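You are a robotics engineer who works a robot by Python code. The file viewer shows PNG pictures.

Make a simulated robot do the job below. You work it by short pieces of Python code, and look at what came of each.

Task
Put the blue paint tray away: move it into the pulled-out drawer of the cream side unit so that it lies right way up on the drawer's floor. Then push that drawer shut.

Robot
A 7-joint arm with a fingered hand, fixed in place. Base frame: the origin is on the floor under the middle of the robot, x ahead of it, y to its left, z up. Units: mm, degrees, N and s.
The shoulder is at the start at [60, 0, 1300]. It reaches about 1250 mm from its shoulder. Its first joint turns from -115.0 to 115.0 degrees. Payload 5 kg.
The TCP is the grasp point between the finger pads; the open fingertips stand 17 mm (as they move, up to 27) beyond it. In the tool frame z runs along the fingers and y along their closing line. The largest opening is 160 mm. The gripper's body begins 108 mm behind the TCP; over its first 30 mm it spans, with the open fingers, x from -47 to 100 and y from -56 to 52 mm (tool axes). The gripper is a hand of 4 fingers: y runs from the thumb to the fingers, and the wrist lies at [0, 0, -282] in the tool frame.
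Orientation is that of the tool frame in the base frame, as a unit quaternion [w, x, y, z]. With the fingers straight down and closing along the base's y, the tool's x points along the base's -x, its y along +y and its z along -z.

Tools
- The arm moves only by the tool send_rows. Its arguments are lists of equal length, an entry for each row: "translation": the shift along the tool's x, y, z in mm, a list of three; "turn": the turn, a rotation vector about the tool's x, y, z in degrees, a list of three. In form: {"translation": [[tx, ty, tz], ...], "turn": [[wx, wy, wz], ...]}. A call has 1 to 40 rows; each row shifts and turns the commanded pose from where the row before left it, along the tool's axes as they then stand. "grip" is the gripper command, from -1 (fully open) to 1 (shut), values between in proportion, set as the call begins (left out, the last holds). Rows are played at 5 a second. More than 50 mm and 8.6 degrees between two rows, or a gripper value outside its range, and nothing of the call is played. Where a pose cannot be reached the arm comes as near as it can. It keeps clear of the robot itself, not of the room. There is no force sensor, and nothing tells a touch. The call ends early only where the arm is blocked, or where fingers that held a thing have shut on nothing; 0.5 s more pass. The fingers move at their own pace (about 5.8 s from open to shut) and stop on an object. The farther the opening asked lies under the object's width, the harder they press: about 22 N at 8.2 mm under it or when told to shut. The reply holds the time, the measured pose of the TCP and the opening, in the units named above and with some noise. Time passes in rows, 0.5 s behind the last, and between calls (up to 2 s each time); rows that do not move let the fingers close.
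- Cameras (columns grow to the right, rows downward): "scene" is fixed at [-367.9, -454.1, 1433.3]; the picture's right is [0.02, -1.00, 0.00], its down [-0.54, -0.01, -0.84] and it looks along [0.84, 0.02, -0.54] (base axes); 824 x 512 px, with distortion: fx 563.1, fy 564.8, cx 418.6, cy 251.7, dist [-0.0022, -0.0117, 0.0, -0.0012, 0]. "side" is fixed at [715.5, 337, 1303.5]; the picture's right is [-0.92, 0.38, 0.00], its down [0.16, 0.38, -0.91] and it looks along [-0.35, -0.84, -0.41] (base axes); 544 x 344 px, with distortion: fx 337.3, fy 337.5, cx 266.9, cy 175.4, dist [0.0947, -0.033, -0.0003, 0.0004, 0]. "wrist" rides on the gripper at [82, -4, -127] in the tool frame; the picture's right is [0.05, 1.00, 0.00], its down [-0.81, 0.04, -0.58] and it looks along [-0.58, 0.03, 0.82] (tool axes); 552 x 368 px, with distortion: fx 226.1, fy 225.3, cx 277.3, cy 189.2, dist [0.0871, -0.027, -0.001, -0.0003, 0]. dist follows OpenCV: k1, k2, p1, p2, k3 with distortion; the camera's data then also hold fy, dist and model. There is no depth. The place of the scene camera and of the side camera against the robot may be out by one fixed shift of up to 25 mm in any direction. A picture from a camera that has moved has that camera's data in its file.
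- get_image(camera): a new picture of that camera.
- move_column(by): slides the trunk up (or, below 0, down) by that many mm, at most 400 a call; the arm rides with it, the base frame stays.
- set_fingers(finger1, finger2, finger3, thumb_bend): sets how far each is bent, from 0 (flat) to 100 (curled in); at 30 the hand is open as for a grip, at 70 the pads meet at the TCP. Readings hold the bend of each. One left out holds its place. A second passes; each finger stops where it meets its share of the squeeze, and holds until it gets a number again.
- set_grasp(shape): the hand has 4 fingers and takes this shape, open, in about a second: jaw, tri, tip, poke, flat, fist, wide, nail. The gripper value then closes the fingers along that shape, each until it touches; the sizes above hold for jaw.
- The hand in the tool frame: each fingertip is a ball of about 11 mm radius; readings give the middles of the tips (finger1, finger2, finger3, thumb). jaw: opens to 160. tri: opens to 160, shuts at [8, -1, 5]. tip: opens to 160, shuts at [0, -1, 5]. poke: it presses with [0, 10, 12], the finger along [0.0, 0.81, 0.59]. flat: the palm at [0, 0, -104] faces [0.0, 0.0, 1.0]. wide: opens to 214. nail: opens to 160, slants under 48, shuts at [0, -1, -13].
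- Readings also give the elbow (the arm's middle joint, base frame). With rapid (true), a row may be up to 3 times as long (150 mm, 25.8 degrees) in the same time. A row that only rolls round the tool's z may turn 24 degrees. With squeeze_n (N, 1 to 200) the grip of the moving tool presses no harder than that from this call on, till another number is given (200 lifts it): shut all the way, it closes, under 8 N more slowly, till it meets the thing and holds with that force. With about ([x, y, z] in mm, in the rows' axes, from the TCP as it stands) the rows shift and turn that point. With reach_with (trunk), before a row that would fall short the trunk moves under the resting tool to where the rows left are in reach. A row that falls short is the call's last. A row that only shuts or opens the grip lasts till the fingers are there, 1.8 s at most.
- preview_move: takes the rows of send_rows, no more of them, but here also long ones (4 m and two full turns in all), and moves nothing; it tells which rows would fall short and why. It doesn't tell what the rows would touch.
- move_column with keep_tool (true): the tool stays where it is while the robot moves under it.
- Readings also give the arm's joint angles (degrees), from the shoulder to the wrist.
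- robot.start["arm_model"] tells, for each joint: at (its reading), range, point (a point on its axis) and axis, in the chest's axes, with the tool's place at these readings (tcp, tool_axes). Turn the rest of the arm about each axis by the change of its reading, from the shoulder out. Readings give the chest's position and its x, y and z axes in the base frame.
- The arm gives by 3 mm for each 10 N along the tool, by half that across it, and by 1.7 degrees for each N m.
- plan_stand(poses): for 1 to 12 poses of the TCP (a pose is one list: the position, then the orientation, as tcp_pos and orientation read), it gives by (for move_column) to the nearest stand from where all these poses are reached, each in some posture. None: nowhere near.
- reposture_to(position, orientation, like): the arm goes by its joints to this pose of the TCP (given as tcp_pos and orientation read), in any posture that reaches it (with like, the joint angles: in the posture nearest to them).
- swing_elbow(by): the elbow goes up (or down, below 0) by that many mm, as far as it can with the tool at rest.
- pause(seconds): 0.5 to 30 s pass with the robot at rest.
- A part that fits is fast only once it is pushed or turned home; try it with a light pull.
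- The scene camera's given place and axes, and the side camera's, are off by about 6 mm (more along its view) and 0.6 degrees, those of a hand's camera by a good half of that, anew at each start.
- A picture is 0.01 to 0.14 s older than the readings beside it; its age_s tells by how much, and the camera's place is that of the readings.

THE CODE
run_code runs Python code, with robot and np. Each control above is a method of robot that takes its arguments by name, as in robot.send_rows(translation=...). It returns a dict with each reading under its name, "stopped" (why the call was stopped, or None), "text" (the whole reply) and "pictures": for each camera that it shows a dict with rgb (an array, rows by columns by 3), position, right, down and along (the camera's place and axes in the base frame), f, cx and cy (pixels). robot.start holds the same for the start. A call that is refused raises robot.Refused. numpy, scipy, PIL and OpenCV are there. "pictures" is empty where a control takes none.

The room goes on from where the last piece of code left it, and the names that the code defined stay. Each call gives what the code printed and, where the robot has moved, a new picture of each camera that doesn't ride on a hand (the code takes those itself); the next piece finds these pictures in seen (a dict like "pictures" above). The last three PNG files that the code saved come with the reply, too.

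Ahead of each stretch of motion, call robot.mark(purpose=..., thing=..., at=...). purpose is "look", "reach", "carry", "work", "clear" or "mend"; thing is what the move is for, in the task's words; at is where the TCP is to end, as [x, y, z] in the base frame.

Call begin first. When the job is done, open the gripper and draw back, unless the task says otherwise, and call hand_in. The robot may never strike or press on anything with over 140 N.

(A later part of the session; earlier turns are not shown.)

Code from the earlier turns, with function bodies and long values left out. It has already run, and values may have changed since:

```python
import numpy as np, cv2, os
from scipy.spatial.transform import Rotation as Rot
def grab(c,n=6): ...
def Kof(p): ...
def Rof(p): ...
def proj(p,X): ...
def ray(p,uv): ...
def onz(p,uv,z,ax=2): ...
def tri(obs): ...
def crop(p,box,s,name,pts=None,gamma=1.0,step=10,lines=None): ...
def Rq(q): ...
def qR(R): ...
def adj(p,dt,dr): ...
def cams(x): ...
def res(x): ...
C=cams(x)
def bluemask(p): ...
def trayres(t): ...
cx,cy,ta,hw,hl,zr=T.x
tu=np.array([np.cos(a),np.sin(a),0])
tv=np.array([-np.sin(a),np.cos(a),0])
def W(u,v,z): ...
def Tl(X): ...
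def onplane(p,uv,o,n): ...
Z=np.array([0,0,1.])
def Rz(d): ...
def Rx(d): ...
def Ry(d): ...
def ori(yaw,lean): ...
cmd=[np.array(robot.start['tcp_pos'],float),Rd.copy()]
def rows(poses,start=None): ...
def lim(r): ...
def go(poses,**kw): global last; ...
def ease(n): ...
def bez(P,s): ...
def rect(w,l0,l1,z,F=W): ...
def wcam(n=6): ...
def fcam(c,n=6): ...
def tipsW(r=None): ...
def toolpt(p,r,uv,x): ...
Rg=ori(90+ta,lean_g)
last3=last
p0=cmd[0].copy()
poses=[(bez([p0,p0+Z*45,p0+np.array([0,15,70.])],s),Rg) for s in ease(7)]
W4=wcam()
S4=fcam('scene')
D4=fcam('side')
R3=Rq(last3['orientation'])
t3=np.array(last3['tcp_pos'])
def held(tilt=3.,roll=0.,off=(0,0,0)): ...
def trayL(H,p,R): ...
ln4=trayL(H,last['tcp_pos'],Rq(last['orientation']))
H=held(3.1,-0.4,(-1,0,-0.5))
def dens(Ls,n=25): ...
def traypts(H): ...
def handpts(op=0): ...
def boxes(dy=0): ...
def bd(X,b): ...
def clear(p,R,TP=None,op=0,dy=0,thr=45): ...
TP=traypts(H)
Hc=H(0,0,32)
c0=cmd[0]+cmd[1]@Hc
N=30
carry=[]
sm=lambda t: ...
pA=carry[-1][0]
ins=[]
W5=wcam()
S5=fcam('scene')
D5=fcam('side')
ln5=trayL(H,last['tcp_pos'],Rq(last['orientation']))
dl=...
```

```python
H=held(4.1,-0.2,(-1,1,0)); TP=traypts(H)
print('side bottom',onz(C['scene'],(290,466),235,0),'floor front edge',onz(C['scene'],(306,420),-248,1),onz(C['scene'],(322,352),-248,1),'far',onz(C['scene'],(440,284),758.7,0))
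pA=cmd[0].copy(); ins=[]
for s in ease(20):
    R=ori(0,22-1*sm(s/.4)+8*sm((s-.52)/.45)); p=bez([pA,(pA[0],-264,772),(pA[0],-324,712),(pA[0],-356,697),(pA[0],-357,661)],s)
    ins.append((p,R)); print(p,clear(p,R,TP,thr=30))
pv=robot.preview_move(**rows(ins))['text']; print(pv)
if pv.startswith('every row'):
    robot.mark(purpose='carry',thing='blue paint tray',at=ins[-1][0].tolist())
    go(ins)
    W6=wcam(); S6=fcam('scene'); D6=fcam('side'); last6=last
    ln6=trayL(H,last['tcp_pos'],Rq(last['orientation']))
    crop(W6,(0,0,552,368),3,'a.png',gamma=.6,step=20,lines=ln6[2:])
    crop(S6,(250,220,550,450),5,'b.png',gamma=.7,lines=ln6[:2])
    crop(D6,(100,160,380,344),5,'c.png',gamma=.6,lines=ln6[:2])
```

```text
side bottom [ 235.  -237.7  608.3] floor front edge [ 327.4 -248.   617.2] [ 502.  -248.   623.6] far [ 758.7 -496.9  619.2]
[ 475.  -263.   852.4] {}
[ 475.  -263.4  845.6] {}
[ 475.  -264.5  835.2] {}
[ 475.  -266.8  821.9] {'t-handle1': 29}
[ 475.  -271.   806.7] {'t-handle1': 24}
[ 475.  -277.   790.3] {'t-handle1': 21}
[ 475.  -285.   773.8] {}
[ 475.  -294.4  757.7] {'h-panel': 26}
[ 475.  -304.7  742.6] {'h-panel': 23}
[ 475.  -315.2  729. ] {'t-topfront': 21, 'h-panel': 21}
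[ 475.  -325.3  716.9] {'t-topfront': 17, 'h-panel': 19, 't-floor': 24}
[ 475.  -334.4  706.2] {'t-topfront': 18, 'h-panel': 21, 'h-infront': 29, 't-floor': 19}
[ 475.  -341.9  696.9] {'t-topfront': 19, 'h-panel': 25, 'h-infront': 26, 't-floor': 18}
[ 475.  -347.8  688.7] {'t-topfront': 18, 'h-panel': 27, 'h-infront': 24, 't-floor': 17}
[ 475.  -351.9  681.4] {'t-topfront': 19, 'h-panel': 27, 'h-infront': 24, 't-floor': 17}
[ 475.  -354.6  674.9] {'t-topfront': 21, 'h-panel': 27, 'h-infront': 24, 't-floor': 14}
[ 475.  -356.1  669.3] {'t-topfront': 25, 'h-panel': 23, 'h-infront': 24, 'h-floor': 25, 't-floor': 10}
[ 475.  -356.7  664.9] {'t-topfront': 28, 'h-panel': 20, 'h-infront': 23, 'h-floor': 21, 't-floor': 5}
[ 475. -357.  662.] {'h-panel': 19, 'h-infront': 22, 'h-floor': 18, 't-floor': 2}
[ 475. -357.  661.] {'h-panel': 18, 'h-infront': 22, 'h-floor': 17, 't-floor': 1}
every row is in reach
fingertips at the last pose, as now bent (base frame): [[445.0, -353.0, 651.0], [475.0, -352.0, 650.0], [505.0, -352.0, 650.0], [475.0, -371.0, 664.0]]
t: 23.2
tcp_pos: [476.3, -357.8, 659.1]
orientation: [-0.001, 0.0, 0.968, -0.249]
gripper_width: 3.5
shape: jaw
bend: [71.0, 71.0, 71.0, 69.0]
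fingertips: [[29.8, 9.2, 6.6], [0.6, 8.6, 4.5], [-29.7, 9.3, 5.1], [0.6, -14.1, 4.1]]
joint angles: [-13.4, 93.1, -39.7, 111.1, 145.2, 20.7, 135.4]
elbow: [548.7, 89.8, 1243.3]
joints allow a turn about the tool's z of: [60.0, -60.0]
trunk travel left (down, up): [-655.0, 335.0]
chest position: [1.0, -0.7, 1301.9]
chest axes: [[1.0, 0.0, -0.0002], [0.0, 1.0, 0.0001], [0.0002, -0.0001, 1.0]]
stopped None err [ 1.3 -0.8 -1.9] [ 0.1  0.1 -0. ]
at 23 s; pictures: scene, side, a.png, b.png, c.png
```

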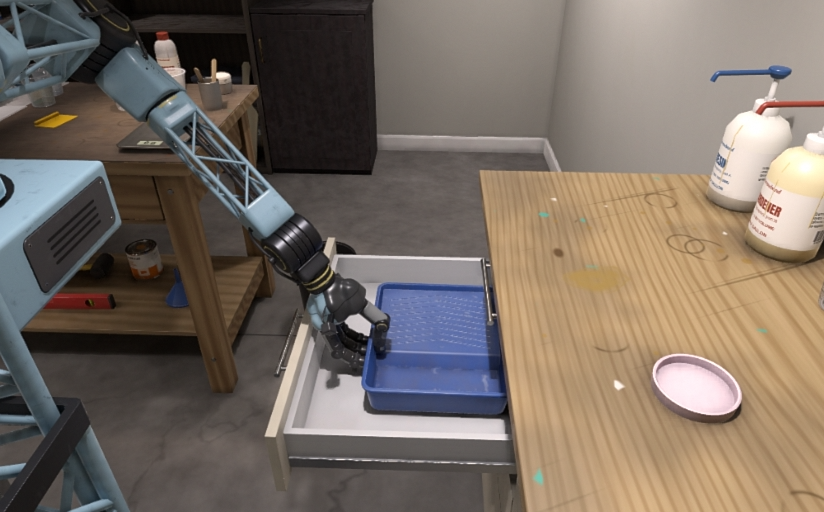

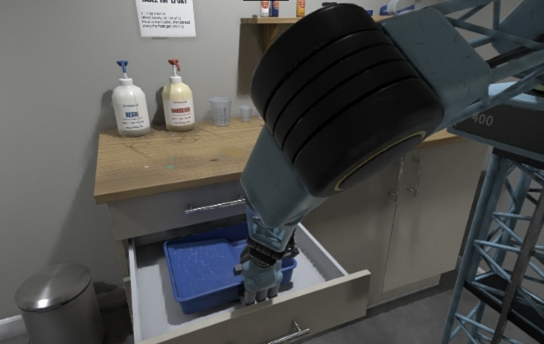

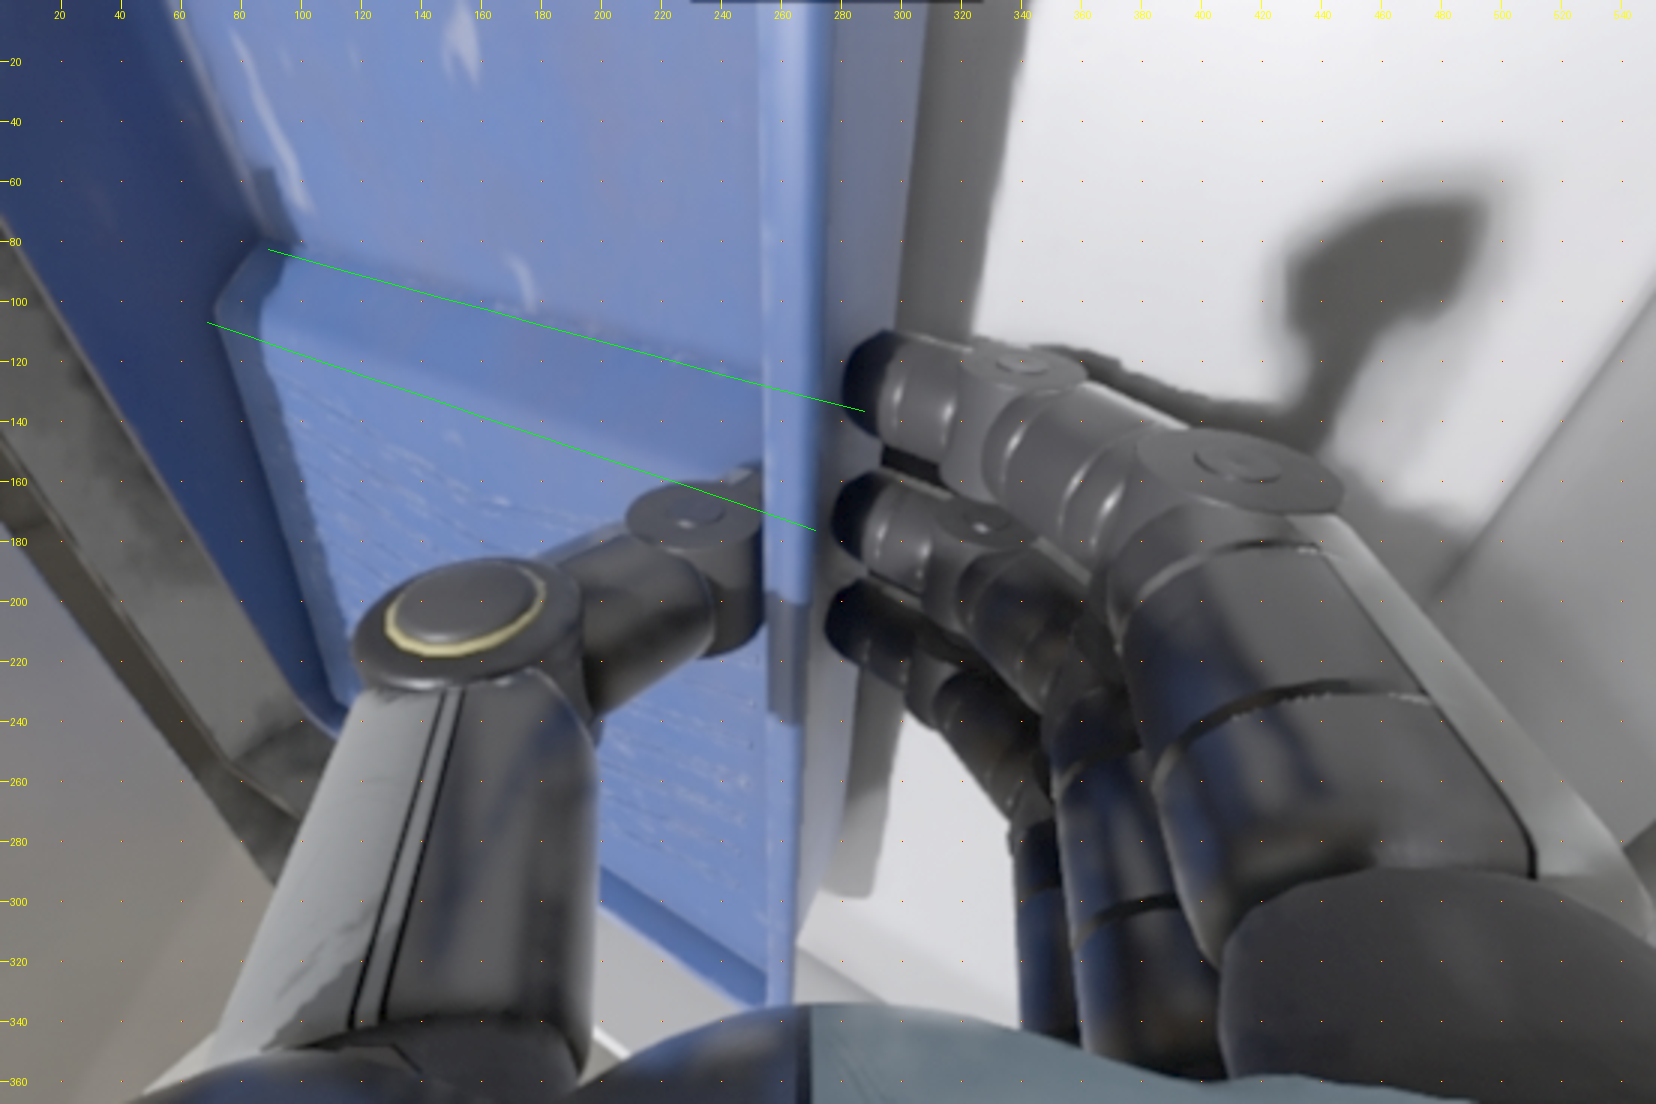

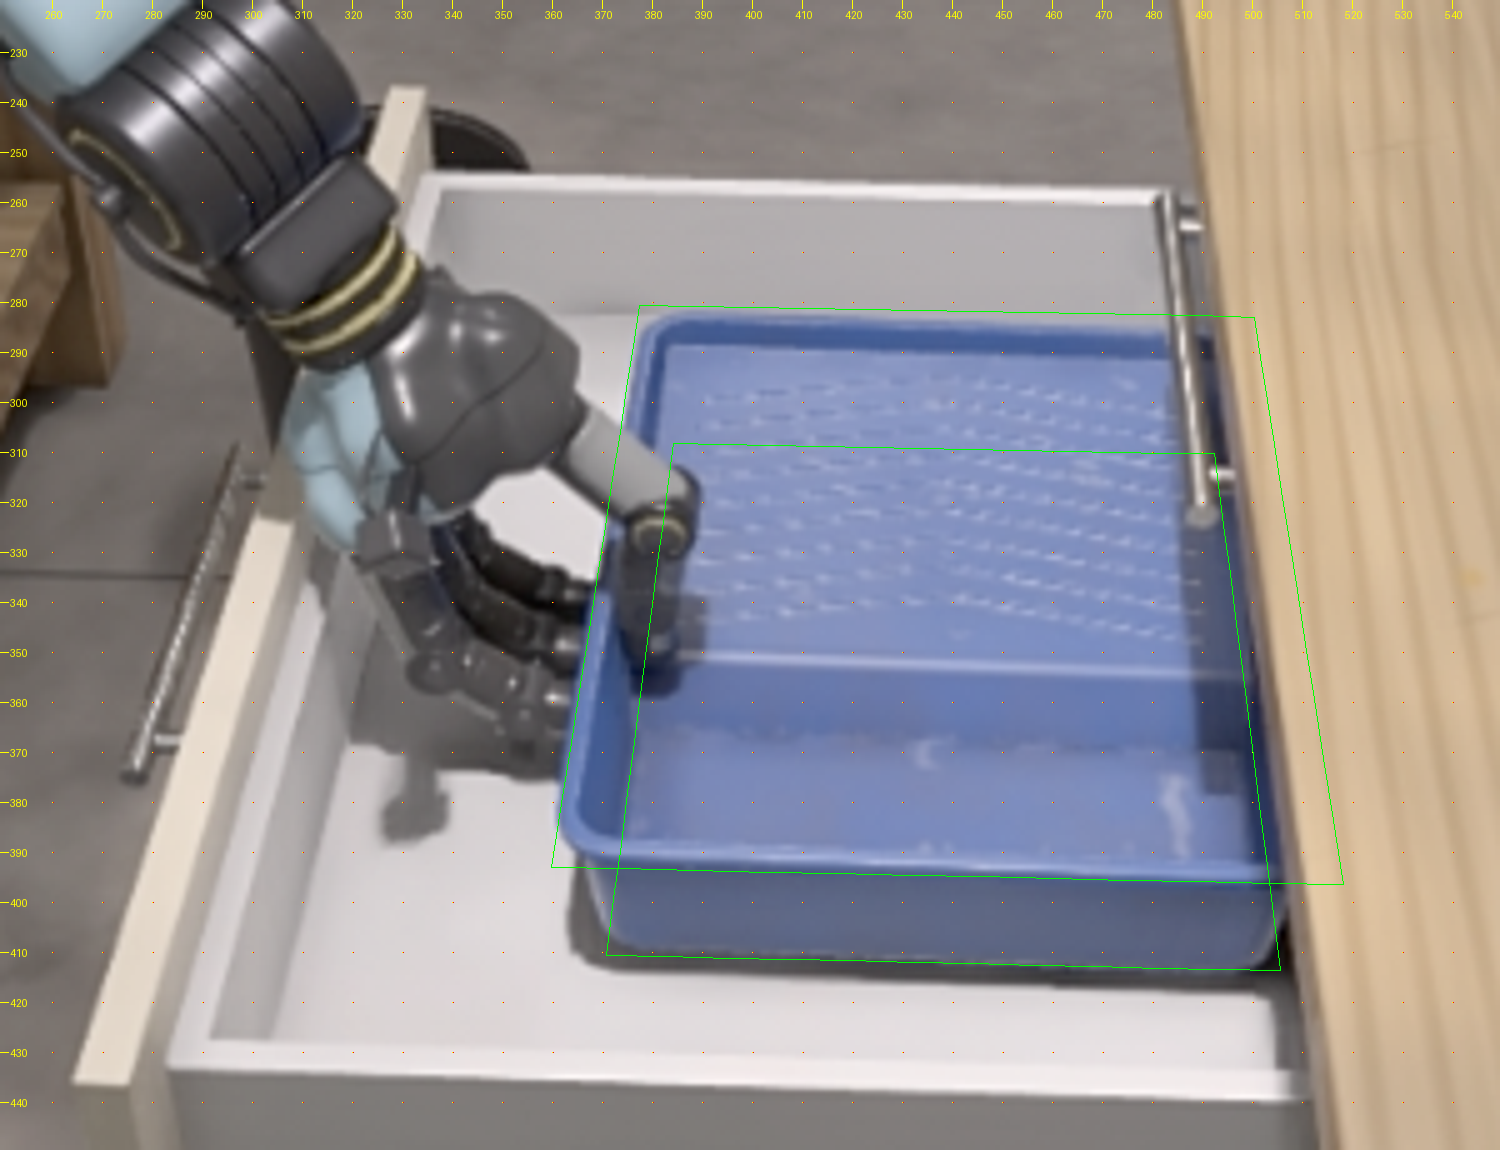

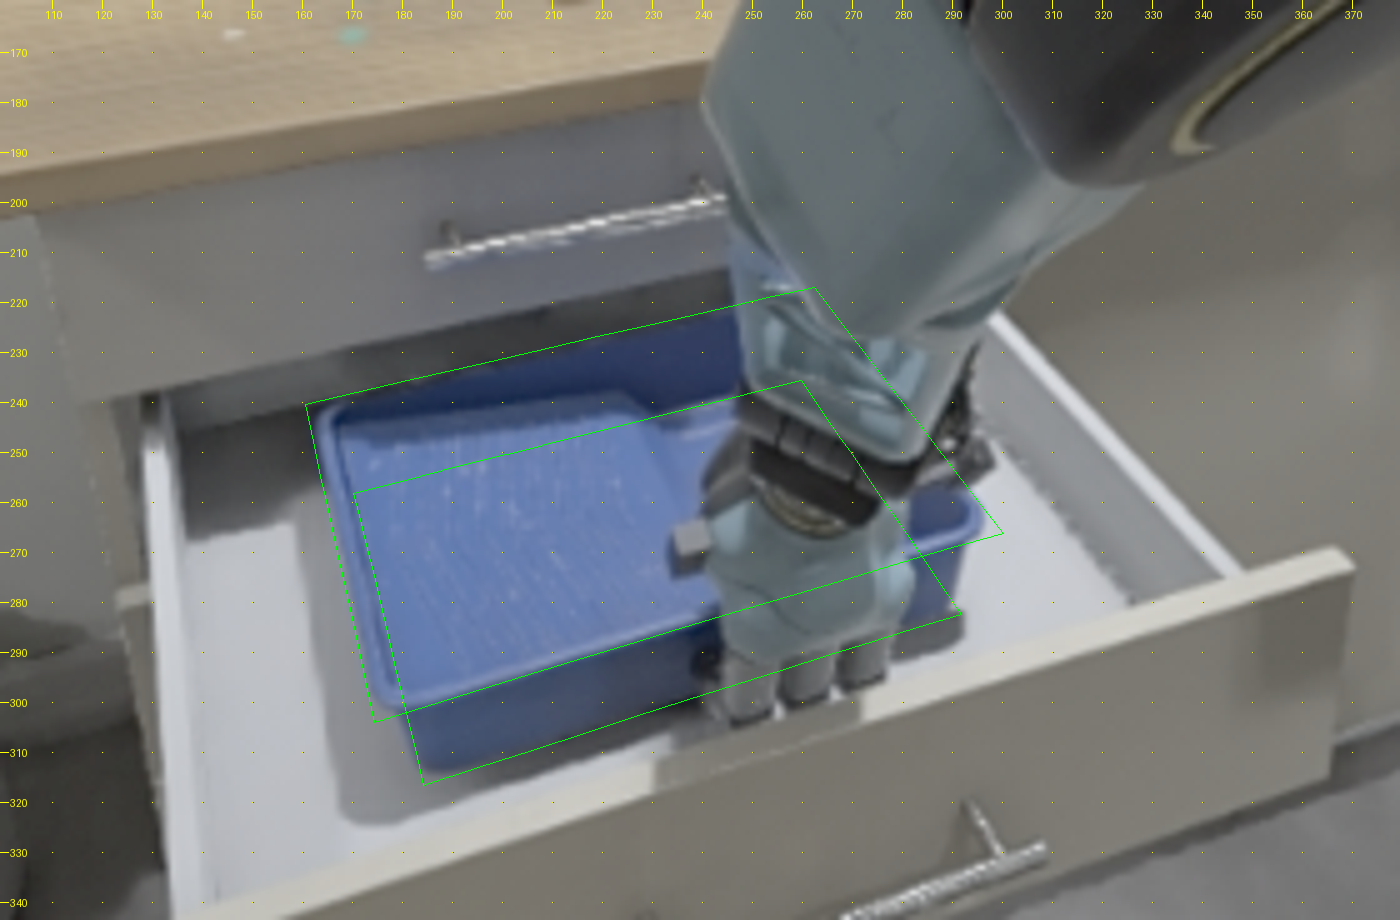

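```python
print([toolpt(W6,last6,uv,x) for uv,x in [((340,121),40),((412,153),41),((232,170),13),((155,202),14)]])
robot.mark(purpose='clear',thing='blue paint tray',at=[490,-250,785])
go([(cmd[0].copy(),cmd[1].copy())],grip=0.55)
W7=wcam(); S7=fcam('scene'); D7=fcam('side'); last7=last
print(tipsW())
crop(W7,(0,0,552,368),3,'a.png',gamma=.6,step=20,lines=ln6[2:])
crop(S7,(250,220,550,450),5,'b.png',gamma=.7,lines=ln6[:2])
```

```text
[array([ 40. ,  28.9, -12. ]), array([ 41. ,  47.1, -48.9]), array([ 13. , -26.3, -19.9]), array([ 14. , -53.2, -50.8])]
t: 24.7
tcp_pos: [474.9, -357.7, 660.1]
orientation: [0.001, 0.0, 0.968, -0.252]
gripper_width: 35.4
shape: jaw
bend: [61.0, 61.0, 61.0, 61.0]
fingertips: [[30.4, 29.0, 5.6], [0.2, 27.4, 7.7], [-30.0, 27.4, 5.7], [0.3, -29.8, 4.8]]
joint angles: [-13.8, 93.3, -39.9, 111.2, 145.7, 20.7, 135.4]
elbow: [549.0, 91.0, 1238.2]
joints allow a turn about the tool's z of: [60.0, -60.0]
trunk travel left (down, up): [-655.0, 335.0]
chest position: [0.8, -0.6, 1301.9]
chest axes: [[1.0, 0.0, -0.0001], [0.0, 1.0, 0.0], [0.0001, 0.0, 1.0]]
stopped None err [-0.1 -0.7 -0.9] [-0.2 -0.1  0. ]
[[ 444.5 -335.1  641. ]
 [ 474.7 -337.5  640. ]
 [ 504.9 -336.5  641.8]
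 [ 474.6 -386.1  670.4]]
at 25 s; pictures: scene, side, a.png, b.png
```

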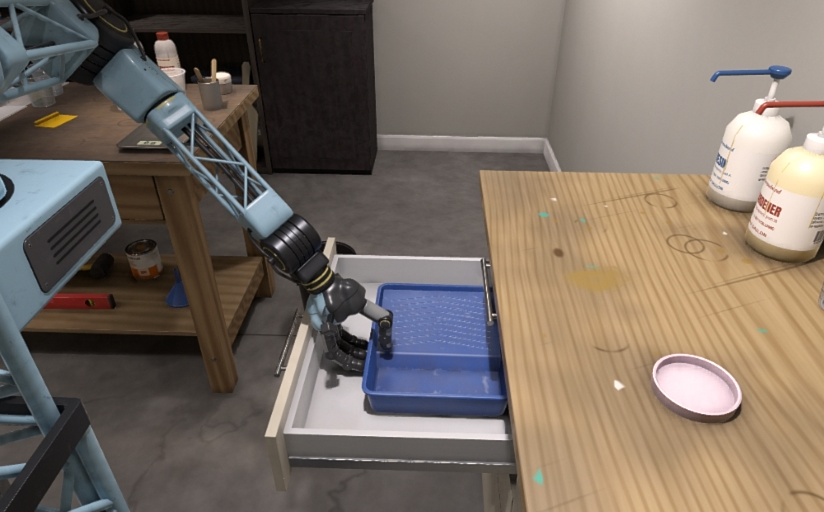

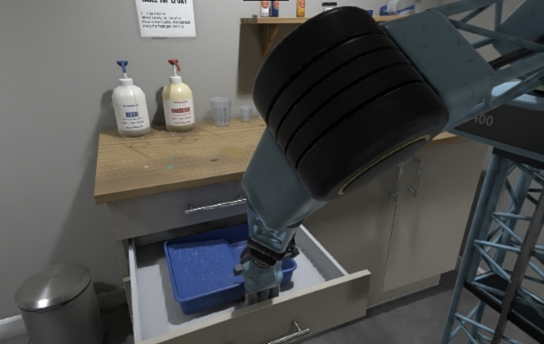

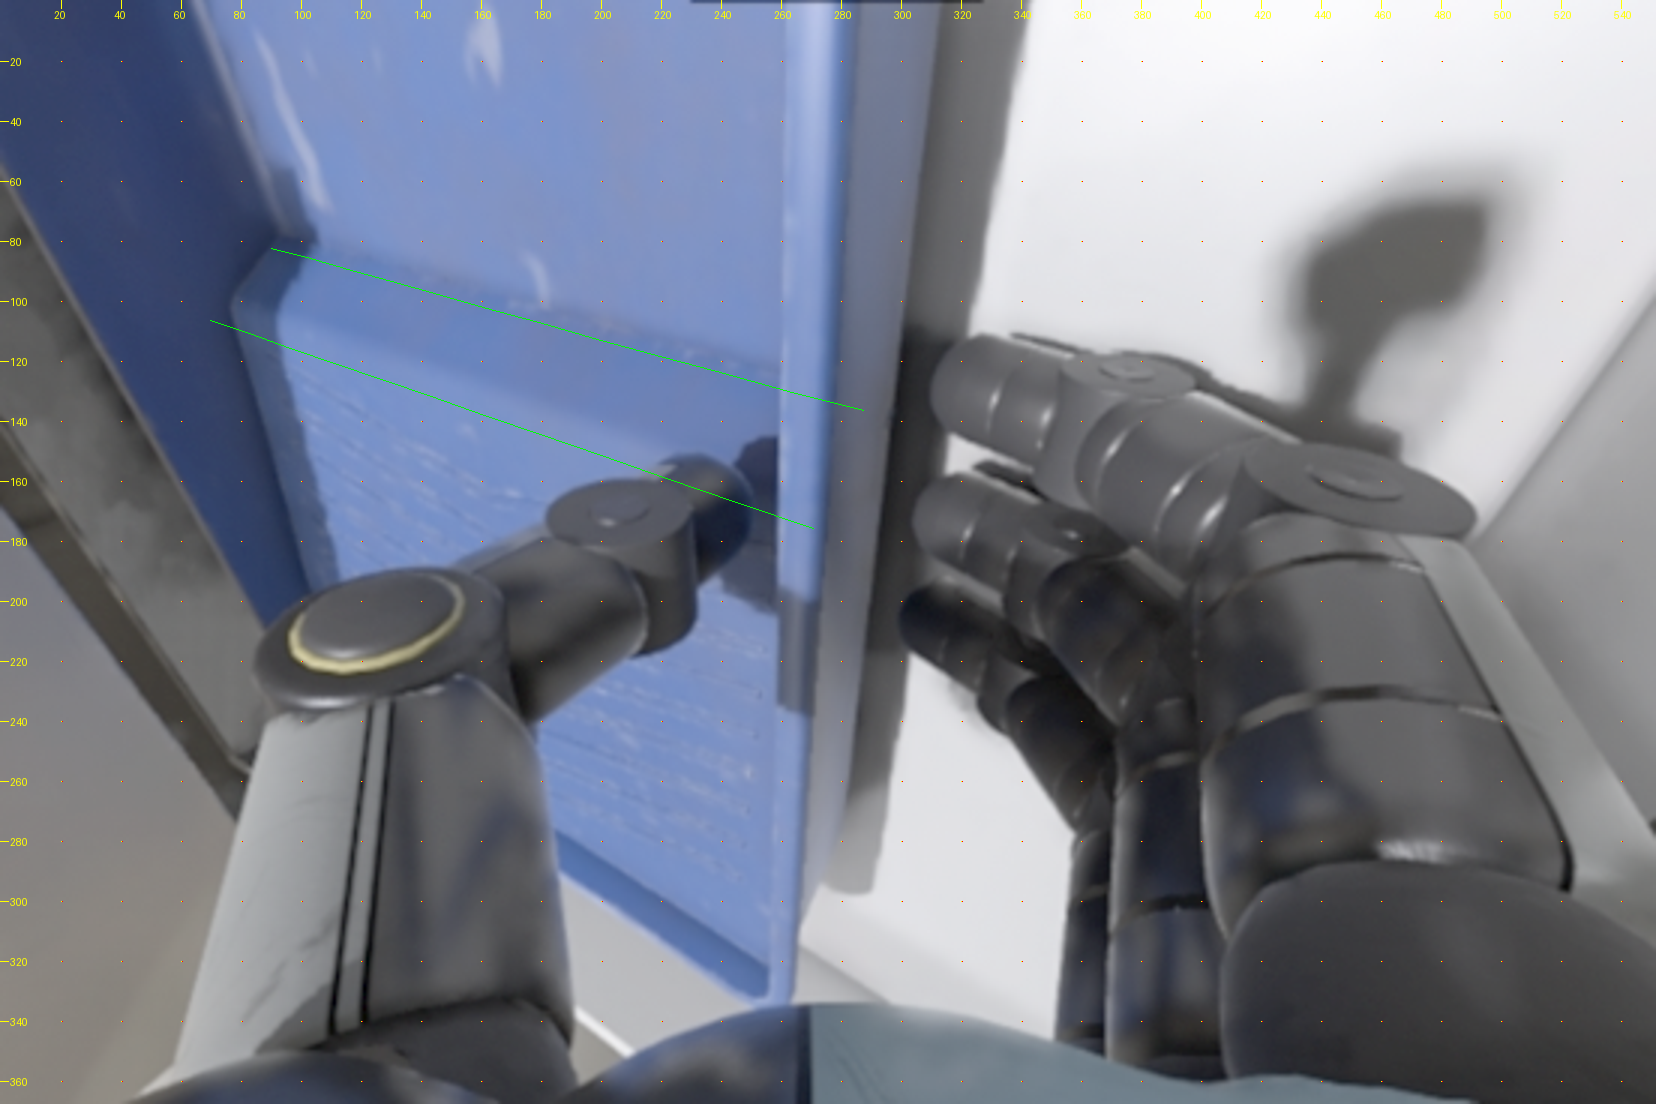

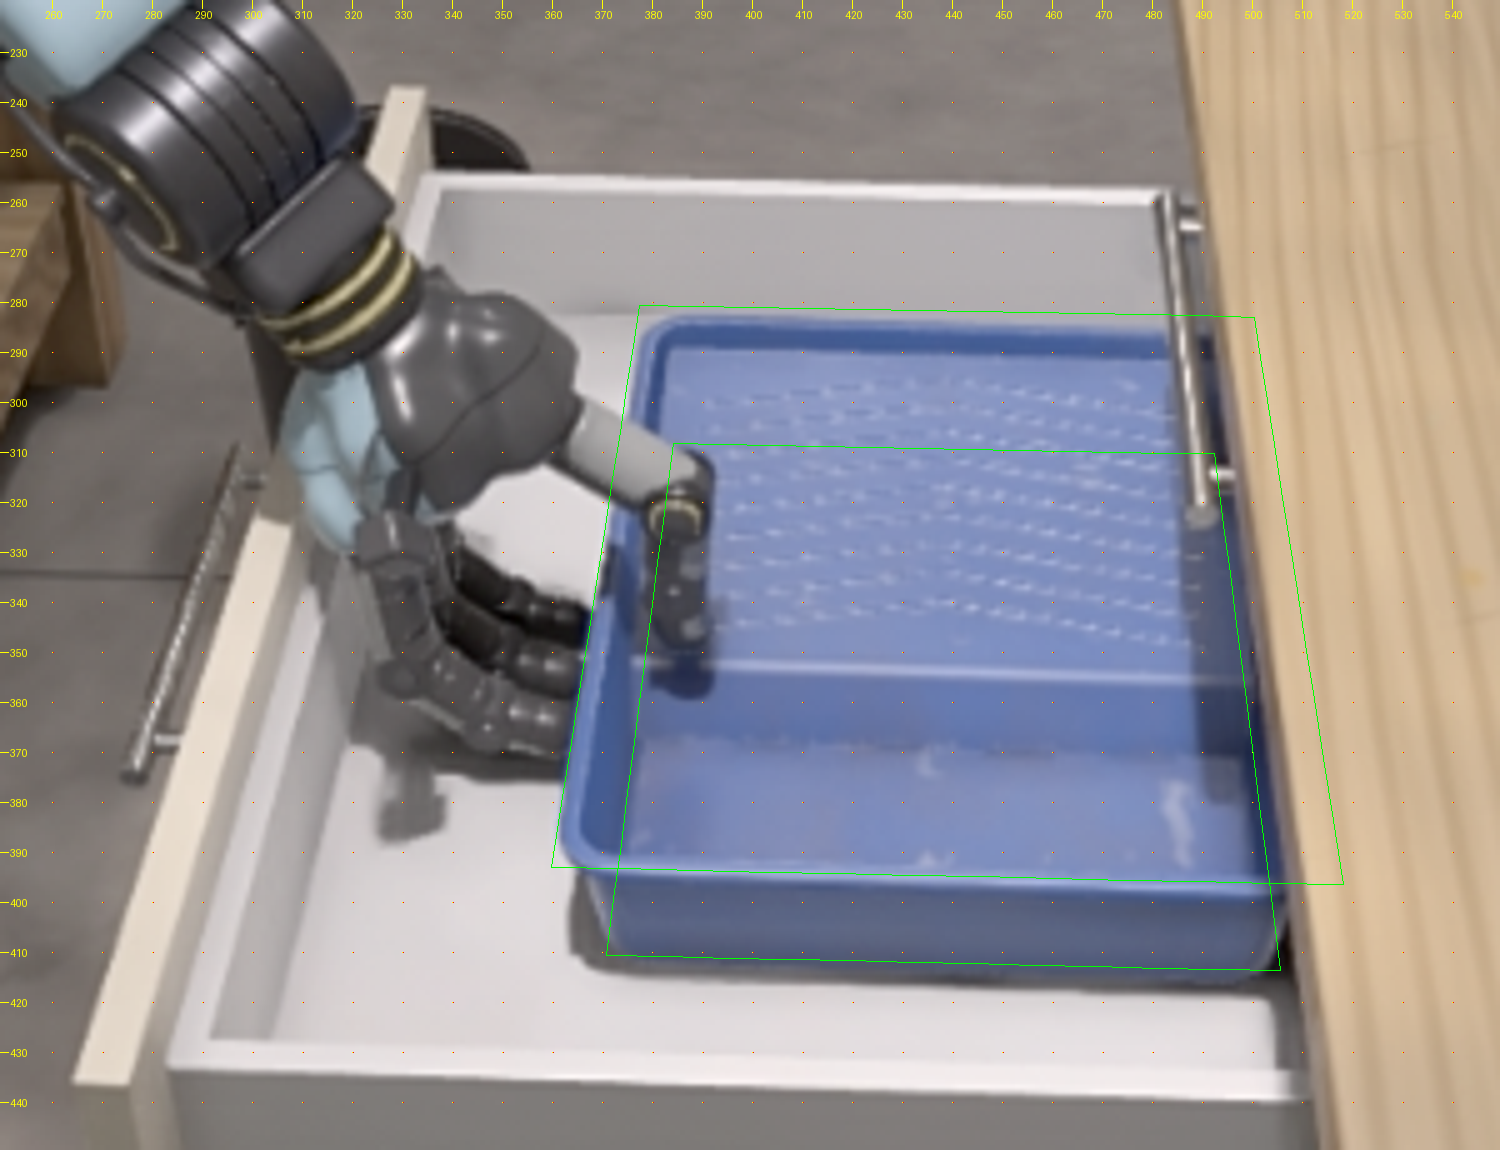

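```python
p0=cmd[0].copy(); top=np.array([488,-255,782.]); LP=37
up=[(bez([p0,(475,-338,725),(478,-328,778),top],s),ori(0,29+3*sm((s-.4)/.6))) for s in ease(10)]
pre=np.array([503,-140,638.])
dn=[(bez([top,(498,-140,788),(503,-105,730),(503,-105,640),pre],s),ori(0,32+(LP-32)*s)) for s in ease(12)]
for p,R in up: print(p,clear(p,R,op=35,thr=30))
for p,R in dn: print(p,clear(p,R,op=10,thr=35))
print(lim(rows(up+dn)))
push=[(np.array([503,y,638.]),ori(0,LP)) for y in np.linspace(-180,-552,10)]
pv=robot.preview_move(**rows(up+dn+push))['text']; print(pv)
```

```text
[ 475.  -355.4  666.3] {'h-panel': 20, 'h-infront': 15, 'h-floor': 14}
[ 475.1 -351.3  680.6] {'h-panel': 21, 'h-infront': 13, 'h-floor': 28}
[ 475.5 -345.2  700.5] {'h-panel': 17, 'h-infront': 15}
[ 476.3 -337.1  722.8] {'h-panel': 14, 'h-infront': 25}
[ 477.8 -326.2  744. ] {'h-panel': 20}
[ 479.9 -311.8  761.2] {'h-panel': 21}
[ 482.5 -294.2  772.9] {'h-panel': 20}
[ 485.1 -275.8  779.2] {'h-panel': 23}
[ 487.2 -261.   781.5] {'h-panel': 25}
[ 488. -255.  782.] {'h-panel': 25}
[ 488.8 -246.1  782.3] {'h-panel': 32}
[ 490.8 -223.5  781.7] {'h-panel': 32}
[ 493.5 -194.2  776.9] {}
[ 496.4 -165.1  765. ] {}
[ 498.9 -141.2  745.3] {}
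[ 500.8 -125.3  719.5] {}
[ 502.  -118.   691.9] {}
[ 502.7 -118.   667.6] {'h-handle2': 27}
[ 502.9 -123.3  650.4] {'h-handle2': 19}
[ 503.  -130.8  641.3] {'h-handle2': 11}
[ 503.  -137.3  638.4] {'h-handle2': 5}
[ 503. -140.  638.] {'h-handle2': 2}
(np.float64(31.571782036767917), np.float64(0.9996302222222131))
every row is in reach
fingertips at the last pose, as now bent (base frame): [[473.0, -534.0, 616.0], [503.0, -535.0, 615.0], [533.0, -534.0, 616.0], [503.0, -579.0, 652.0]]
at 25 s; pictures: scene, side
```

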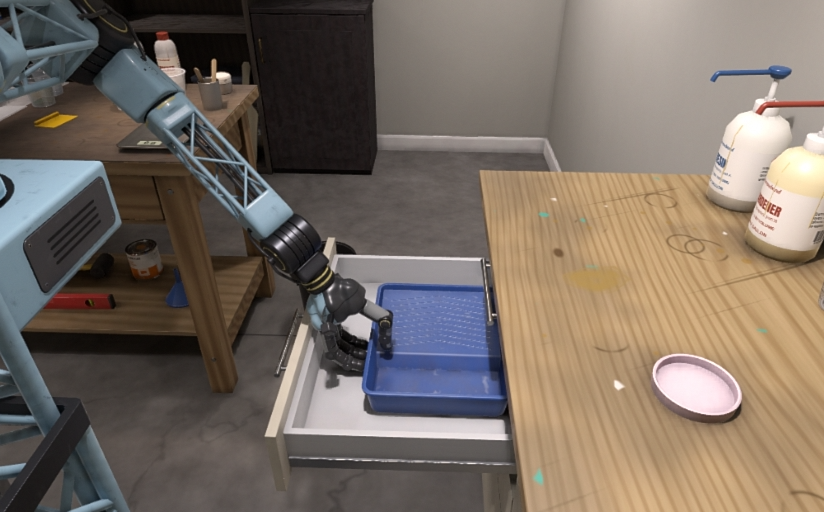

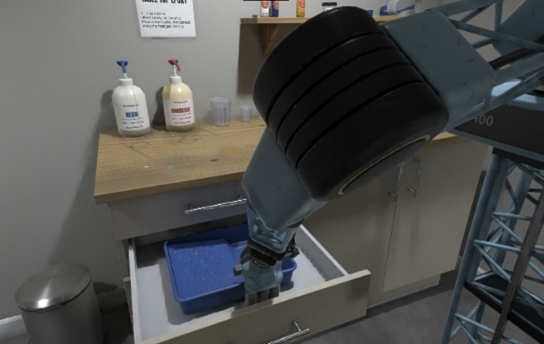

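```python
robot.mark(purpose='clear',thing='blue paint tray',at=top.tolist())
go(up)
if last['stopped'] is None and np.linalg.norm(np.array(last['tcp_pos'])-top)<5:
    pre=np.array([503,-137,638.])
    dn=[(bez([top,(498,-140,788),(503,-110,730),(503,-108,640),pre],s),ori(0,32+(LP-32)*s)) for s in ease(12)]
    robot.mark(purpose='reach',thing='pulled-out drawer',at=pre.tolist())
    go(dn,grip=1.0)
W8=wcam(); S8=fcam('scene'); D8=fcam('side'); last8=last
print(tipsW())
crop(W8,(0,0,552,368),3,'a.png',gamma=.6,step=20,lines=[[(440,-179,654),(603,-179,654)]])
crop(S8,(150,220,550,500),4,'b.png',gamma=.7,pts=proj(S8,tipsW()))
```

```text
t: 27.2
tcp_pos: [488.2, -256.0, 780.2]
orientation: [0.0, 0.0, 0.961, -0.276]
gripper_width: 35.4
shape: jaw
bend: [61.0, 61.0, 61.0, 61.0]
fingertips: [[30.4, 29.0, 5.6], [-0.3, 29.1, 6.5], [-30.0, 27.4, 5.7], [0.3, -29.8, 4.8]]
joint angles: [-26.0, 78.0, -39.2, 124.7, 146.4, 12.8, 135.9]
elbow: [514.3, 192.1, 1370.9]
joints allow a turn about the tool's z of: [50.0, -130.0]
trunk travel left (down, up): [-655.0, 335.0]
chest position: [0.9, -0.3, 1301.9]
chest axes: [[1.0, -0.0001, -0.0001], [0.0001, 1.0, -0.0003], [0.0001, 0.0003, 1.0]]
stopped None err [ 0.2 -1.  -1.8] [-0.  0.  0.]
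t: 30.0
tcp_pos: [503.4, -137.5, 636.9]
orientation: [-0.001, 0.001, 0.948, -0.32]
gripper_width: 0.0
shape: jaw
bend: [71.0, 70.0, 72.0, 70.0]
fingertips: [[29.8, 9.4, 5.6], [0.2, 9.7, 7.5], [-30.1, 4.7, 6.7], [-0.6, -10.4, 3.7]]
joint angles: [-37.9, 92.2, -30.1, 109.3, 157.2, -0.8, 146.0]
elbow: [464.5, 292.3, 1244.0]
joints allow a turn about the tool's z of: [30.0, -360.0]
trunk travel left (down, up): [-655.0, 335.0]
chest position: [0.2, -0.1, 1301.6]
chest axes: [[1.0, 0.0, 0.0], [0.0, 1.0, -0.0005], [0.0, 0.0005, 1.0]]
stopped None err [ 0.4 -0.5 -1.1] [-0.3  0.1 -0.1]
[[ 473.6 -133.3  626.8]
 [ 503.2 -134.3  625.1]
 [ 533.5 -137.9  628.7]
 [ 504.  -148.   640.3]]
at 30 s; pictures: scene, side, a.png, b.png
```

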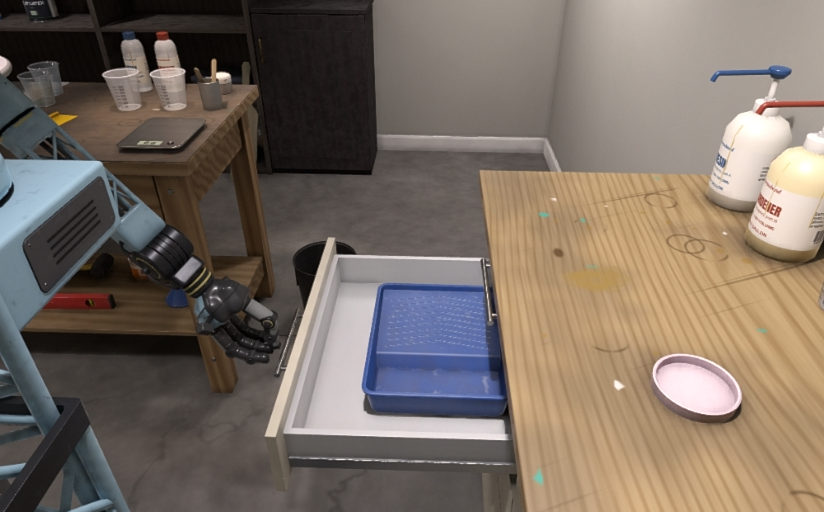

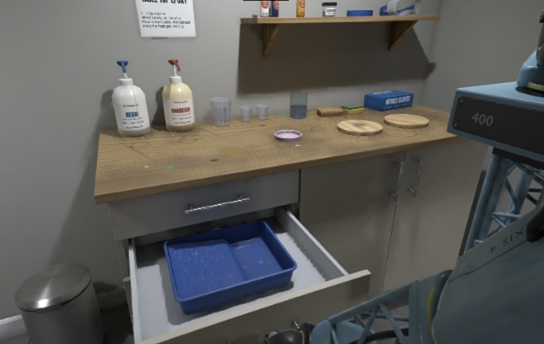

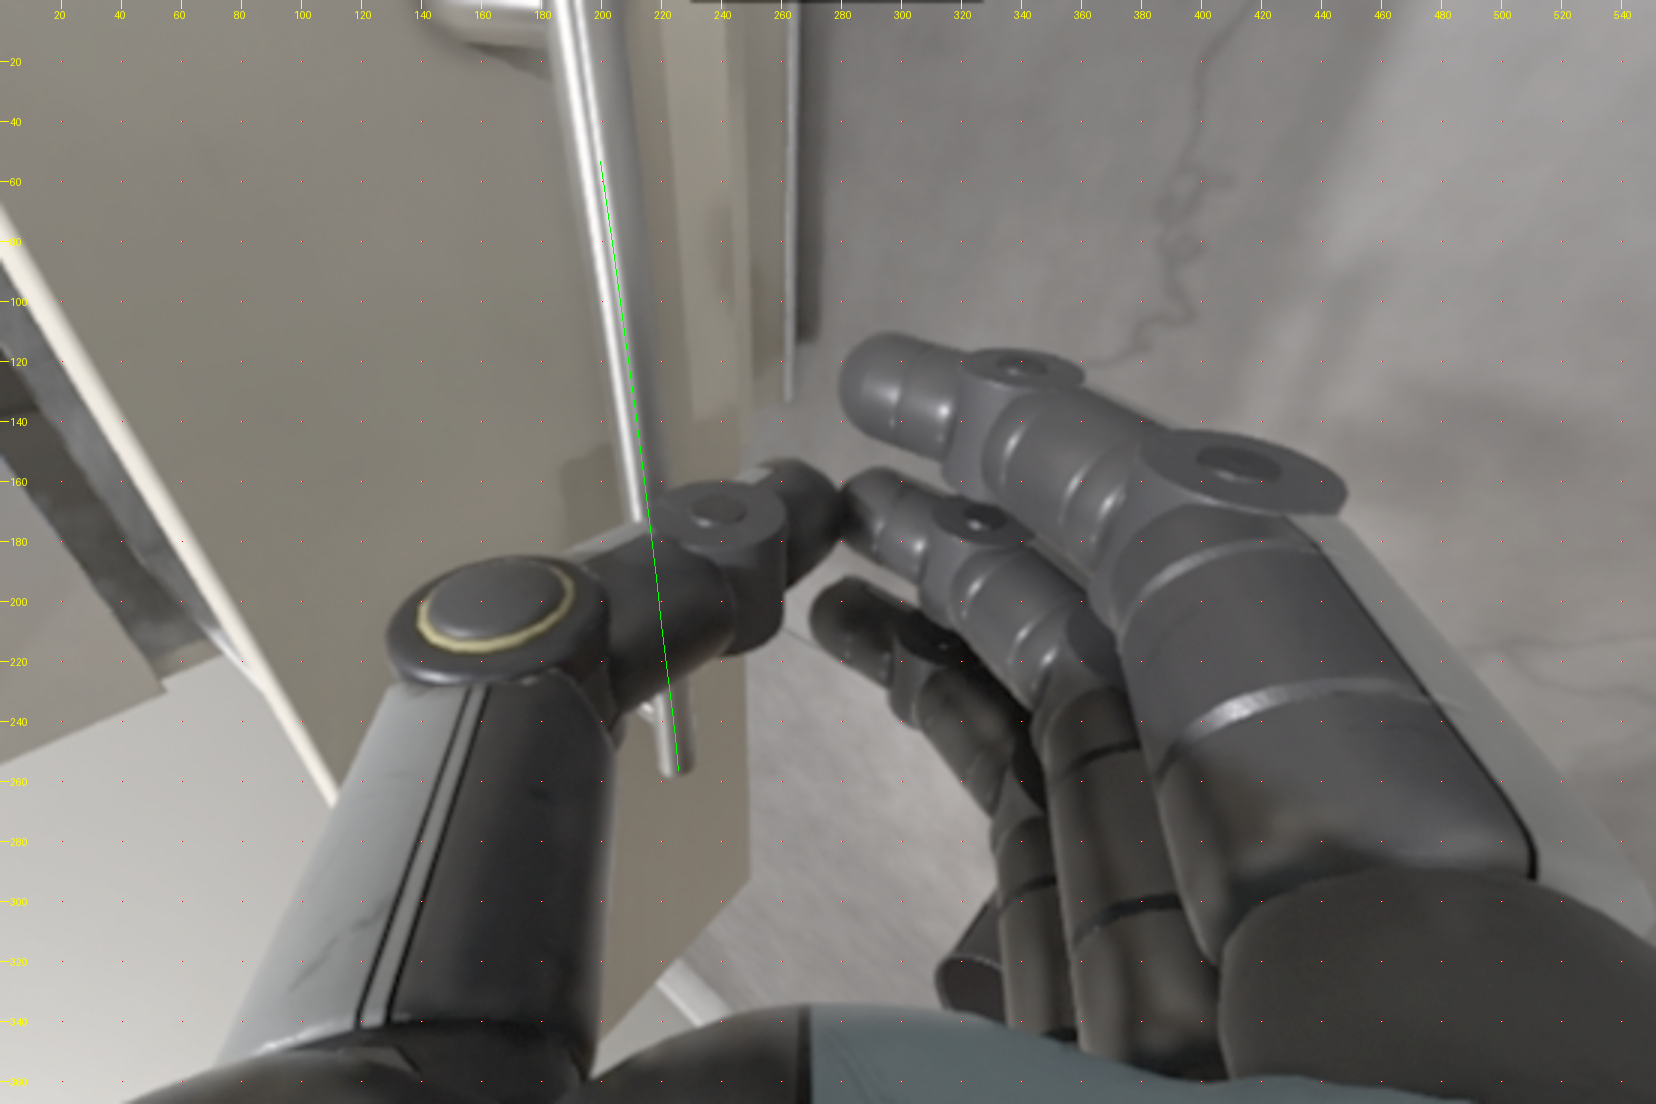

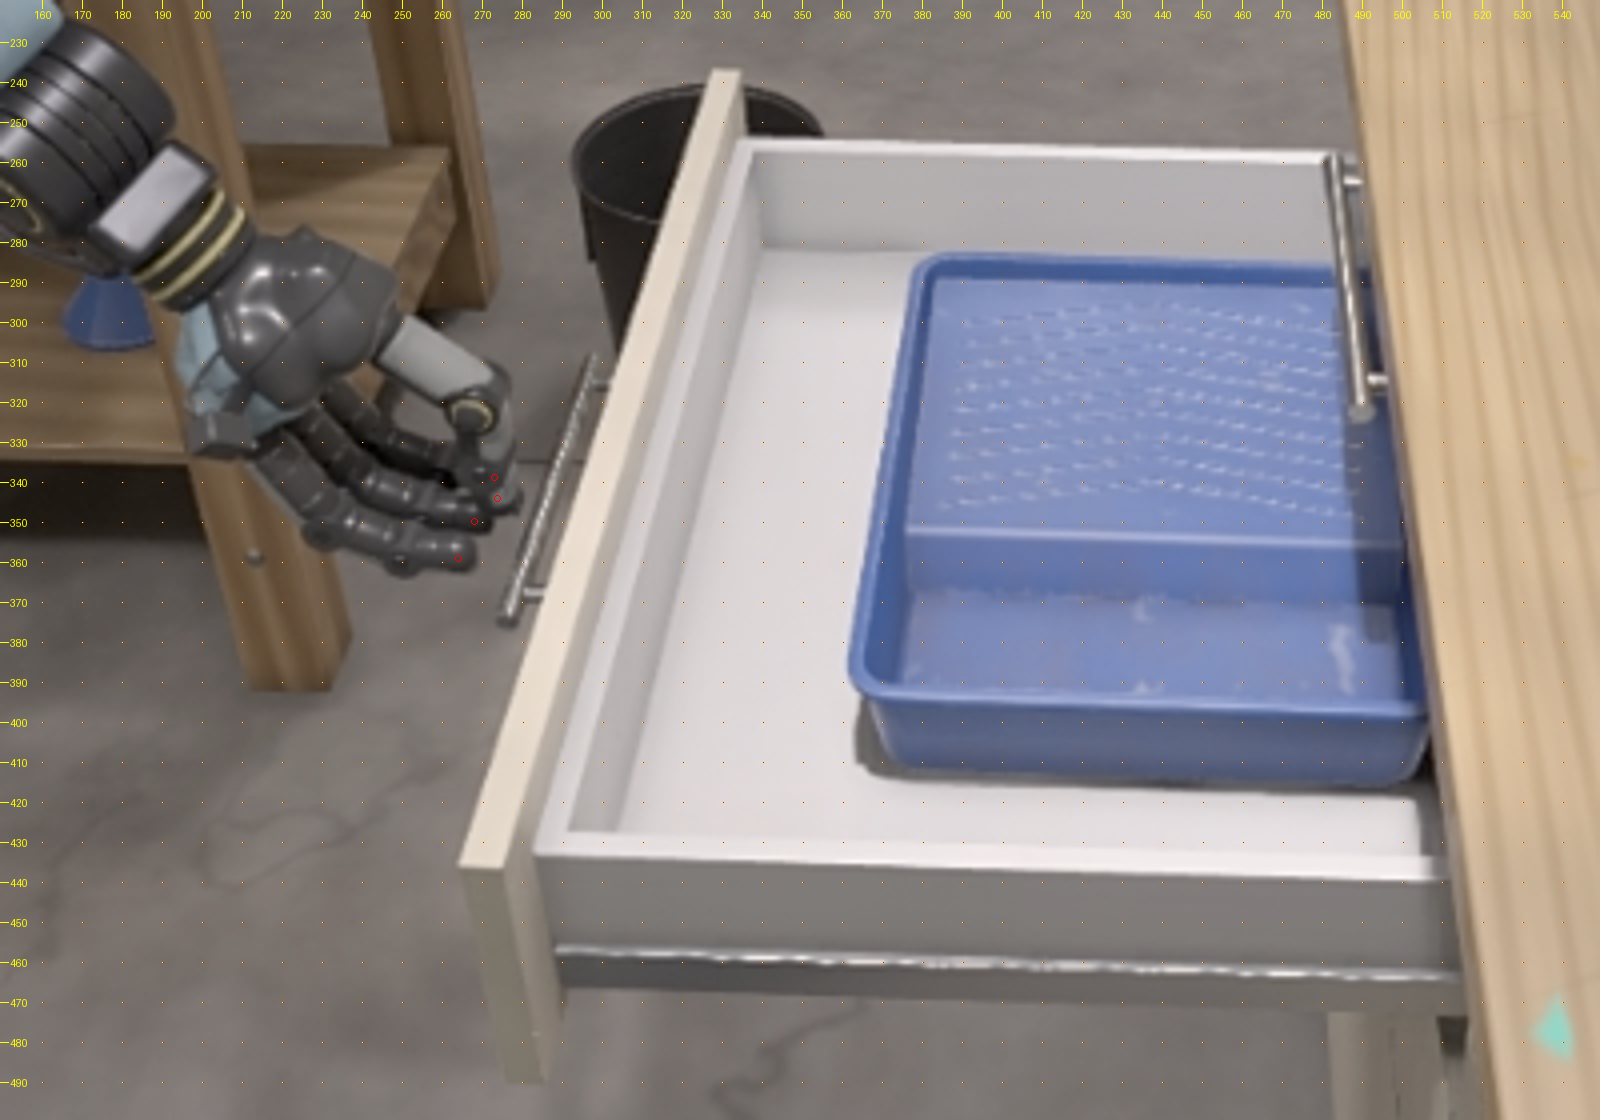

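```python
p0=cmd[0].copy(); p1=np.array([502,-538,638.])
push=[(p0+(p1-p0)*s,ori(0,LP)) for s in ease(26)]
pv=robot.preview_move(**rows(push+[(np.array([502,-560,638.]),ori(0,LP))]))['text']; print(pv)
if pv.startswith('every row'):
    robot.mark(purpose='work',thing='pulled-out drawer',at=[502,-553,638])
    go(push)
    W9=wcam(); S9=fcam('scene'); D9=fcam('side'); last9=last
    print(tipsW())
    hl_=[[(403,-579.3,654),(603,-579.3,654)],[(401,-579.3,800),(601,-579.3,800)]]
    crop(W9,(0,0,552,368),3,'a.png',gamma=.6,step=20,lines=[[(440,-579.3,654),(603,-579.3,654)]])
    crop(S9,(380,230,560,500),5,'b.png',gamma=.6,pts=proj(S9,tipsW()),lines=hl_)
    crop(D9,(90,160,340,344),6,'c.png',gamma=.6,lines=hl_)
```

```text
every row is in reach
fingertips at the last pose, as now bent (base frame): [[472.0, -556.0, 628.0], [502.0, -557.0, 626.0], [532.0, -560.0, 630.0], [502.0, -571.0, 641.0]]
t: 35.7
tcp_pos: [501.6, -536.4, 637.9]
orientation: [-0.001, 0.0, 0.948, -0.32]
gripper_width: 4.3
shape: jaw
bend: [75.0, 70.0, 75.0, 68.0]
fingertips: [[29.2, -3.0, 1.7], [0.3, 10.4, 6.1], [-29.7, -3.0, 2.6], [-0.4, -7.1, -1.8]]
joint angles: [-1.6, 102.3, -48.5, 93.3, 138.4, 16.0, 140.9]
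elbow: [539.3, -17.8, 1165.8]
joints allow a turn about the tool's z of: [60.0, -30.0]
trunk travel left (down, up): [-655.0, 335.0]
chest position: [0.9, 0.3, 1300.5]
chest axes: [[1.0, 0.0001, -0.0001], [-0.0001, 1.0, -0.0002], [0.0001, 0.0002, 1.0]]
stopped None err [-0.4  1.6 -0.1] [-0.3  0.1 -0. ]
[[ 472.4 -539.8  638.4]
 [ 501.3 -531.8  626.7]
 [ 531.3 -540.4  637.6]
 [ 502.  -541.   643.6]]
at 36 s; pictures: scene, side, a.png, b.png, c.png
```

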